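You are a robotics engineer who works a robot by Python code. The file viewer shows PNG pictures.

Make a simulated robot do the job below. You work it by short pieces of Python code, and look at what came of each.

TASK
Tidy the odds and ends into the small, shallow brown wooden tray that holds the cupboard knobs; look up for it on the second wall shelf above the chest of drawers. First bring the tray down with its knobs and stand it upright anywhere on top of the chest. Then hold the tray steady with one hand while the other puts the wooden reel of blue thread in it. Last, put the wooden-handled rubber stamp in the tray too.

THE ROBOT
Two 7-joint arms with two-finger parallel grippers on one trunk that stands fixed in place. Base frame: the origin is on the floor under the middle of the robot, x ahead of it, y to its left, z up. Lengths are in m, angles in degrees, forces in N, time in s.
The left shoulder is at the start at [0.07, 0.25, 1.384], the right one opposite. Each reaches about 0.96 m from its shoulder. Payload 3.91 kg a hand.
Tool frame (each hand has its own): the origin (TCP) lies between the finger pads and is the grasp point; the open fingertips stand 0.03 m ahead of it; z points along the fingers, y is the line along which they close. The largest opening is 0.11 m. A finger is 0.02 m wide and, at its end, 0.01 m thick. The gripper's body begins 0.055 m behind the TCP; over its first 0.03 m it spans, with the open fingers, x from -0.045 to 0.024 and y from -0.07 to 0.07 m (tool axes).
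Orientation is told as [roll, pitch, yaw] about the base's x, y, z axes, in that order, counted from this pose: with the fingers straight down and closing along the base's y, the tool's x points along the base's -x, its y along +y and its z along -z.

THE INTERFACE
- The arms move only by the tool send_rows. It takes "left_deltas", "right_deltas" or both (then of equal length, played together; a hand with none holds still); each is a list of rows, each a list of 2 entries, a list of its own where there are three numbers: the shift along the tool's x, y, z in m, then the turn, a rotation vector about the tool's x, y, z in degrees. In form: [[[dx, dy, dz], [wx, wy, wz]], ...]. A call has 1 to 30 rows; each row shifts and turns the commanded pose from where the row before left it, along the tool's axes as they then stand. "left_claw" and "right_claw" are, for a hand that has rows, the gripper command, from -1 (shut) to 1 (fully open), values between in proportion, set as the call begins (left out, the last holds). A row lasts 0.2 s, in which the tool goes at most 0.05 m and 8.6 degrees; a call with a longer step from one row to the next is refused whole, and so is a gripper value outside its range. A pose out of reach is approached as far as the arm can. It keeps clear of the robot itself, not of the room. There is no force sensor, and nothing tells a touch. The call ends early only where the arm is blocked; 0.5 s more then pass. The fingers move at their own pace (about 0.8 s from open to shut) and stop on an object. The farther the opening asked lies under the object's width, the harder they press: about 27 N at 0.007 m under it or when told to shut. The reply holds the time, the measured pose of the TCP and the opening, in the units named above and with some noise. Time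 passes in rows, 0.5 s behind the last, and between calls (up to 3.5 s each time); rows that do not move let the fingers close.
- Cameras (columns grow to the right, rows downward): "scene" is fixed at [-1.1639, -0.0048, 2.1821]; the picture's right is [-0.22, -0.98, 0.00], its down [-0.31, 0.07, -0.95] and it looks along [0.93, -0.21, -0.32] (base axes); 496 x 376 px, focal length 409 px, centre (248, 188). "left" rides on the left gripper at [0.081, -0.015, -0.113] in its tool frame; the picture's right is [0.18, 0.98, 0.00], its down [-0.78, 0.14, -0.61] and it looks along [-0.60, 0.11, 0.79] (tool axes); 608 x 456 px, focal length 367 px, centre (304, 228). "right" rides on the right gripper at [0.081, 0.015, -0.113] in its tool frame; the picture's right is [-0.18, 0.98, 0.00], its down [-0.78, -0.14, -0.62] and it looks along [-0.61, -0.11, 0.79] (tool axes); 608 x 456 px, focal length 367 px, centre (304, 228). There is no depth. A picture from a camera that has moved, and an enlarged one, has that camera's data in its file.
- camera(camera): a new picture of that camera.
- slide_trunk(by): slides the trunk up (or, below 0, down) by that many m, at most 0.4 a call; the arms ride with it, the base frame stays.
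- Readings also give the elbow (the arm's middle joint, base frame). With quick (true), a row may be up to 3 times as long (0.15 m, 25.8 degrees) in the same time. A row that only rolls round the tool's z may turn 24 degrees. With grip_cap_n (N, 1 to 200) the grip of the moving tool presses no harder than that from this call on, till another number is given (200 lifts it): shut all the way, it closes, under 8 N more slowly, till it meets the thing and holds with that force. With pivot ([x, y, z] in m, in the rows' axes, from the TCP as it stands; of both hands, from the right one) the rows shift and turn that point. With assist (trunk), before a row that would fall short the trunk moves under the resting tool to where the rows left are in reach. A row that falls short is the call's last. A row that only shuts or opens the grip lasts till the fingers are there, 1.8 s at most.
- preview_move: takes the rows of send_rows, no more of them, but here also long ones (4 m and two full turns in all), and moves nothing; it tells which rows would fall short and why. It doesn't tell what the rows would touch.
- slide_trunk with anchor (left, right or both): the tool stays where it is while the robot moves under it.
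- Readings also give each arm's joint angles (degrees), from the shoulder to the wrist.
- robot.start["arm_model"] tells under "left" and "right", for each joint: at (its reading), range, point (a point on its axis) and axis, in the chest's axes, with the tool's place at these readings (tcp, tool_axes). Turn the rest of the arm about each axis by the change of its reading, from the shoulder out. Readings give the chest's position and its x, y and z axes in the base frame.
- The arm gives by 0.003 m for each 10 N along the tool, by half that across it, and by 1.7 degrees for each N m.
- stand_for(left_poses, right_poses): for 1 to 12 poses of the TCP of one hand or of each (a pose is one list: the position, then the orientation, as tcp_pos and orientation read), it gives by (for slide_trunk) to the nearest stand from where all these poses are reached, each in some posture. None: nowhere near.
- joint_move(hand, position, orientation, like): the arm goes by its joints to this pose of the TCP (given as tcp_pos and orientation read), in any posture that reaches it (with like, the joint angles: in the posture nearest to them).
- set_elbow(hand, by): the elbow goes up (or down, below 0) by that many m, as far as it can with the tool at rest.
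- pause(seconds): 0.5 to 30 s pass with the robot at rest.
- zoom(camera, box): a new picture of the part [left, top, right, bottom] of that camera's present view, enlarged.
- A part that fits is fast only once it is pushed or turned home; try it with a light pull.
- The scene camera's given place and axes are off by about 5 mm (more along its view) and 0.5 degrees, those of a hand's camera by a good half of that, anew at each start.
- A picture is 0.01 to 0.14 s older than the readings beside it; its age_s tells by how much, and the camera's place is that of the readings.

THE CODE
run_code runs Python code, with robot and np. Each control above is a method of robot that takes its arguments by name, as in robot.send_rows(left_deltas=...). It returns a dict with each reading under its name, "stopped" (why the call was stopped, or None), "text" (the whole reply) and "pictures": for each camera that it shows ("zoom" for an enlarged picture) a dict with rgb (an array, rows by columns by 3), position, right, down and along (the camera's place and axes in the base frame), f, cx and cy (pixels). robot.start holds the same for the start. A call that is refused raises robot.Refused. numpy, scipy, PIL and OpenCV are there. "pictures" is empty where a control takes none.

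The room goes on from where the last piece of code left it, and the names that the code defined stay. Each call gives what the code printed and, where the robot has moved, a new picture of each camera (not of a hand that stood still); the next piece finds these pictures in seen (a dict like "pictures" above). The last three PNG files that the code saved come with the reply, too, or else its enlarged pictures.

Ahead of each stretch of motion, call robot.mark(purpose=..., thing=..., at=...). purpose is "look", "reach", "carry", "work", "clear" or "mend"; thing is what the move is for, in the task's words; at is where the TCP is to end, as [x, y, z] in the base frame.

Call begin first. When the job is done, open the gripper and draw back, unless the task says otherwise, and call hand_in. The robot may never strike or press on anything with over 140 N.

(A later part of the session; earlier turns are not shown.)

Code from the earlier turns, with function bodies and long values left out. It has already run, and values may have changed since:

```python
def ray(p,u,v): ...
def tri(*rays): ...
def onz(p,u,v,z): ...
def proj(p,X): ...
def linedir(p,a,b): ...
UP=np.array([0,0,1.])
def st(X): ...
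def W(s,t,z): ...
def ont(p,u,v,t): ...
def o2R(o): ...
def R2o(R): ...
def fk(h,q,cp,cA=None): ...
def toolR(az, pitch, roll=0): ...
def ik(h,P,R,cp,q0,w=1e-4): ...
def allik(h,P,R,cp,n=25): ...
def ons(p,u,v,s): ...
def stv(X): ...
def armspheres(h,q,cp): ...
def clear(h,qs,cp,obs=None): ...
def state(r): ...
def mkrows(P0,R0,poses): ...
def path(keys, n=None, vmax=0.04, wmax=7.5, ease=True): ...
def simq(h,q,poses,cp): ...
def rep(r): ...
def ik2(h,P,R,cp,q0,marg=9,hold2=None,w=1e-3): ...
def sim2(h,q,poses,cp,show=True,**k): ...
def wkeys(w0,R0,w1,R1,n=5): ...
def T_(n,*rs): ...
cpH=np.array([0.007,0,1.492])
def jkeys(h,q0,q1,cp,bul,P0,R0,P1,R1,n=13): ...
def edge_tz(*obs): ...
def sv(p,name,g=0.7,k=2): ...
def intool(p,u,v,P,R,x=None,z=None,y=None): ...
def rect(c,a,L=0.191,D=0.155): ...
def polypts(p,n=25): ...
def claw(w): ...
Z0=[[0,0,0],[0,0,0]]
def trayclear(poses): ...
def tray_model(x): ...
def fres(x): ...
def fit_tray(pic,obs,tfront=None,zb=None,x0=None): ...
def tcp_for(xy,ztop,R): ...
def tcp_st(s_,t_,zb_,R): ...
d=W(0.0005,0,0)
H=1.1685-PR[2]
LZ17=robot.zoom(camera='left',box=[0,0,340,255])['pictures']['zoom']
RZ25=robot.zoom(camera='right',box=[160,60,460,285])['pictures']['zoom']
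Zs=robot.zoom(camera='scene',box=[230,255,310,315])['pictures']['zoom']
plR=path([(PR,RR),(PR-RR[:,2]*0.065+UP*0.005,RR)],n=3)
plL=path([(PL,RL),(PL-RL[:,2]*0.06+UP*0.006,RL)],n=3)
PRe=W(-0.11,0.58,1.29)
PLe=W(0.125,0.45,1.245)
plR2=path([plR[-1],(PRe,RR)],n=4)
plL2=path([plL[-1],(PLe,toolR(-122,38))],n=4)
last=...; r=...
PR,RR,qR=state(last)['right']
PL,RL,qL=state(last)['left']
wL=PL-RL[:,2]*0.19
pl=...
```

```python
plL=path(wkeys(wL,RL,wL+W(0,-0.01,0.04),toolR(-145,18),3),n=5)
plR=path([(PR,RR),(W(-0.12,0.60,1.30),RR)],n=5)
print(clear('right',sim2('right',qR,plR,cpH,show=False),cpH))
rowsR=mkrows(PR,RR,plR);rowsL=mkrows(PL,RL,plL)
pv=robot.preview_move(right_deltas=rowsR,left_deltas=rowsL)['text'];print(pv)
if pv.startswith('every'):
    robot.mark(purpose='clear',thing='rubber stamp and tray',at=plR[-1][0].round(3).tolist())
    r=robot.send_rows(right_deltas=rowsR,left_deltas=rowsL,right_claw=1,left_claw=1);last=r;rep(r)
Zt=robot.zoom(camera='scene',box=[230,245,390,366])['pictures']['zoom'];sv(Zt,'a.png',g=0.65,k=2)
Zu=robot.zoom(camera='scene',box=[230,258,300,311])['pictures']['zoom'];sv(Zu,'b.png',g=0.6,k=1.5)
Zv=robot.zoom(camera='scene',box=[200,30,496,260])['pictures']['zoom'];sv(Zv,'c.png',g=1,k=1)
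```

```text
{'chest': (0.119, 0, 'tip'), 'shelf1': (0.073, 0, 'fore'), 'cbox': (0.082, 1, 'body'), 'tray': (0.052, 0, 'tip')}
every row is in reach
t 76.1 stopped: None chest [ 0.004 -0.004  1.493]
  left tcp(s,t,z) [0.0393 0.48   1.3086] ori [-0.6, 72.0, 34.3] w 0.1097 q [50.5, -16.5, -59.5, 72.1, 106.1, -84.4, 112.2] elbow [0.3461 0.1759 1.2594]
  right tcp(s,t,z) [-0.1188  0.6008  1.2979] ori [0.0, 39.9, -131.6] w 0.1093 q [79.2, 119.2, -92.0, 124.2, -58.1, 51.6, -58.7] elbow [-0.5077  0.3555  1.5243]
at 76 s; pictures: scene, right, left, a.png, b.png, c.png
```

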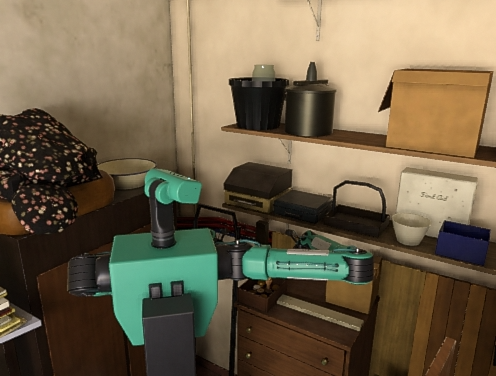

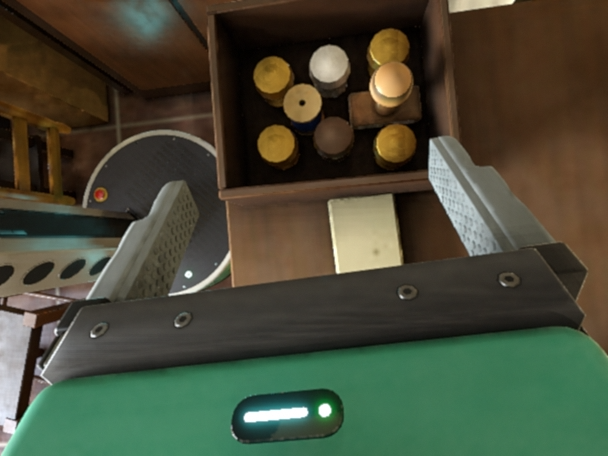

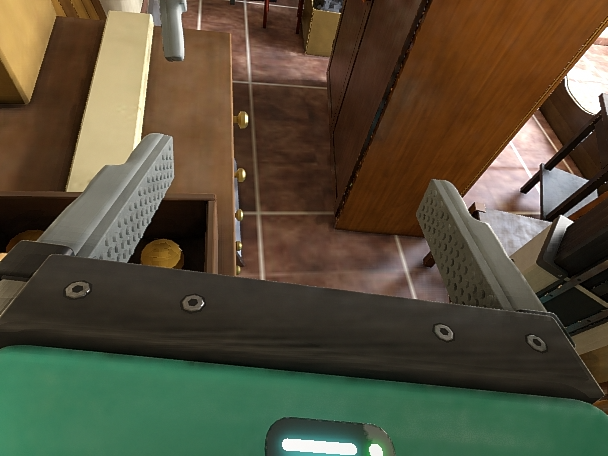

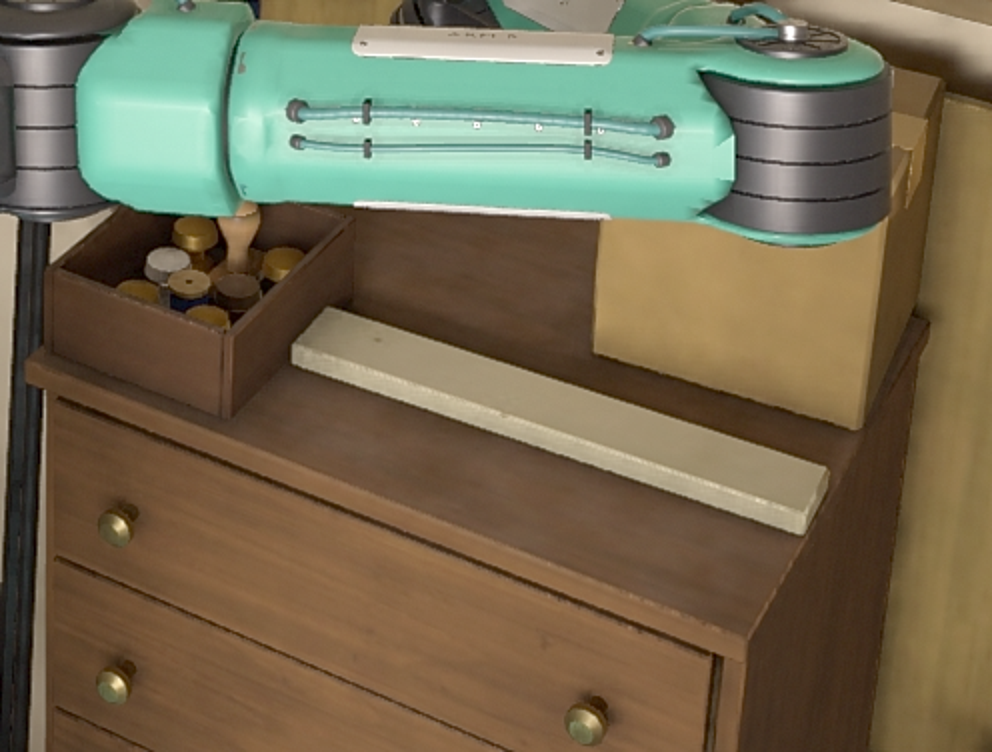

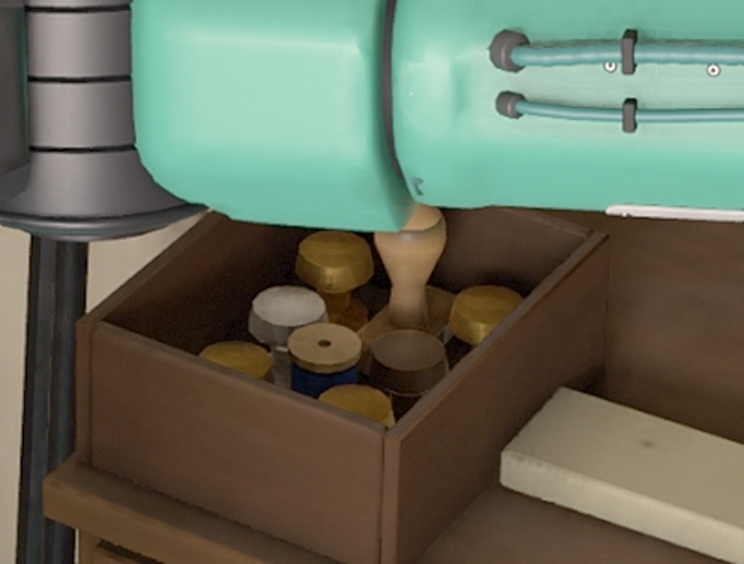

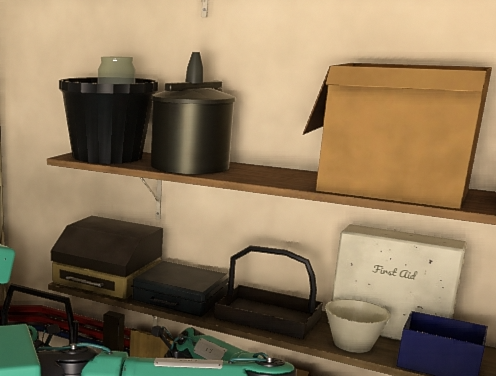

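Request:
hand_in()

```text
Handed in.
```

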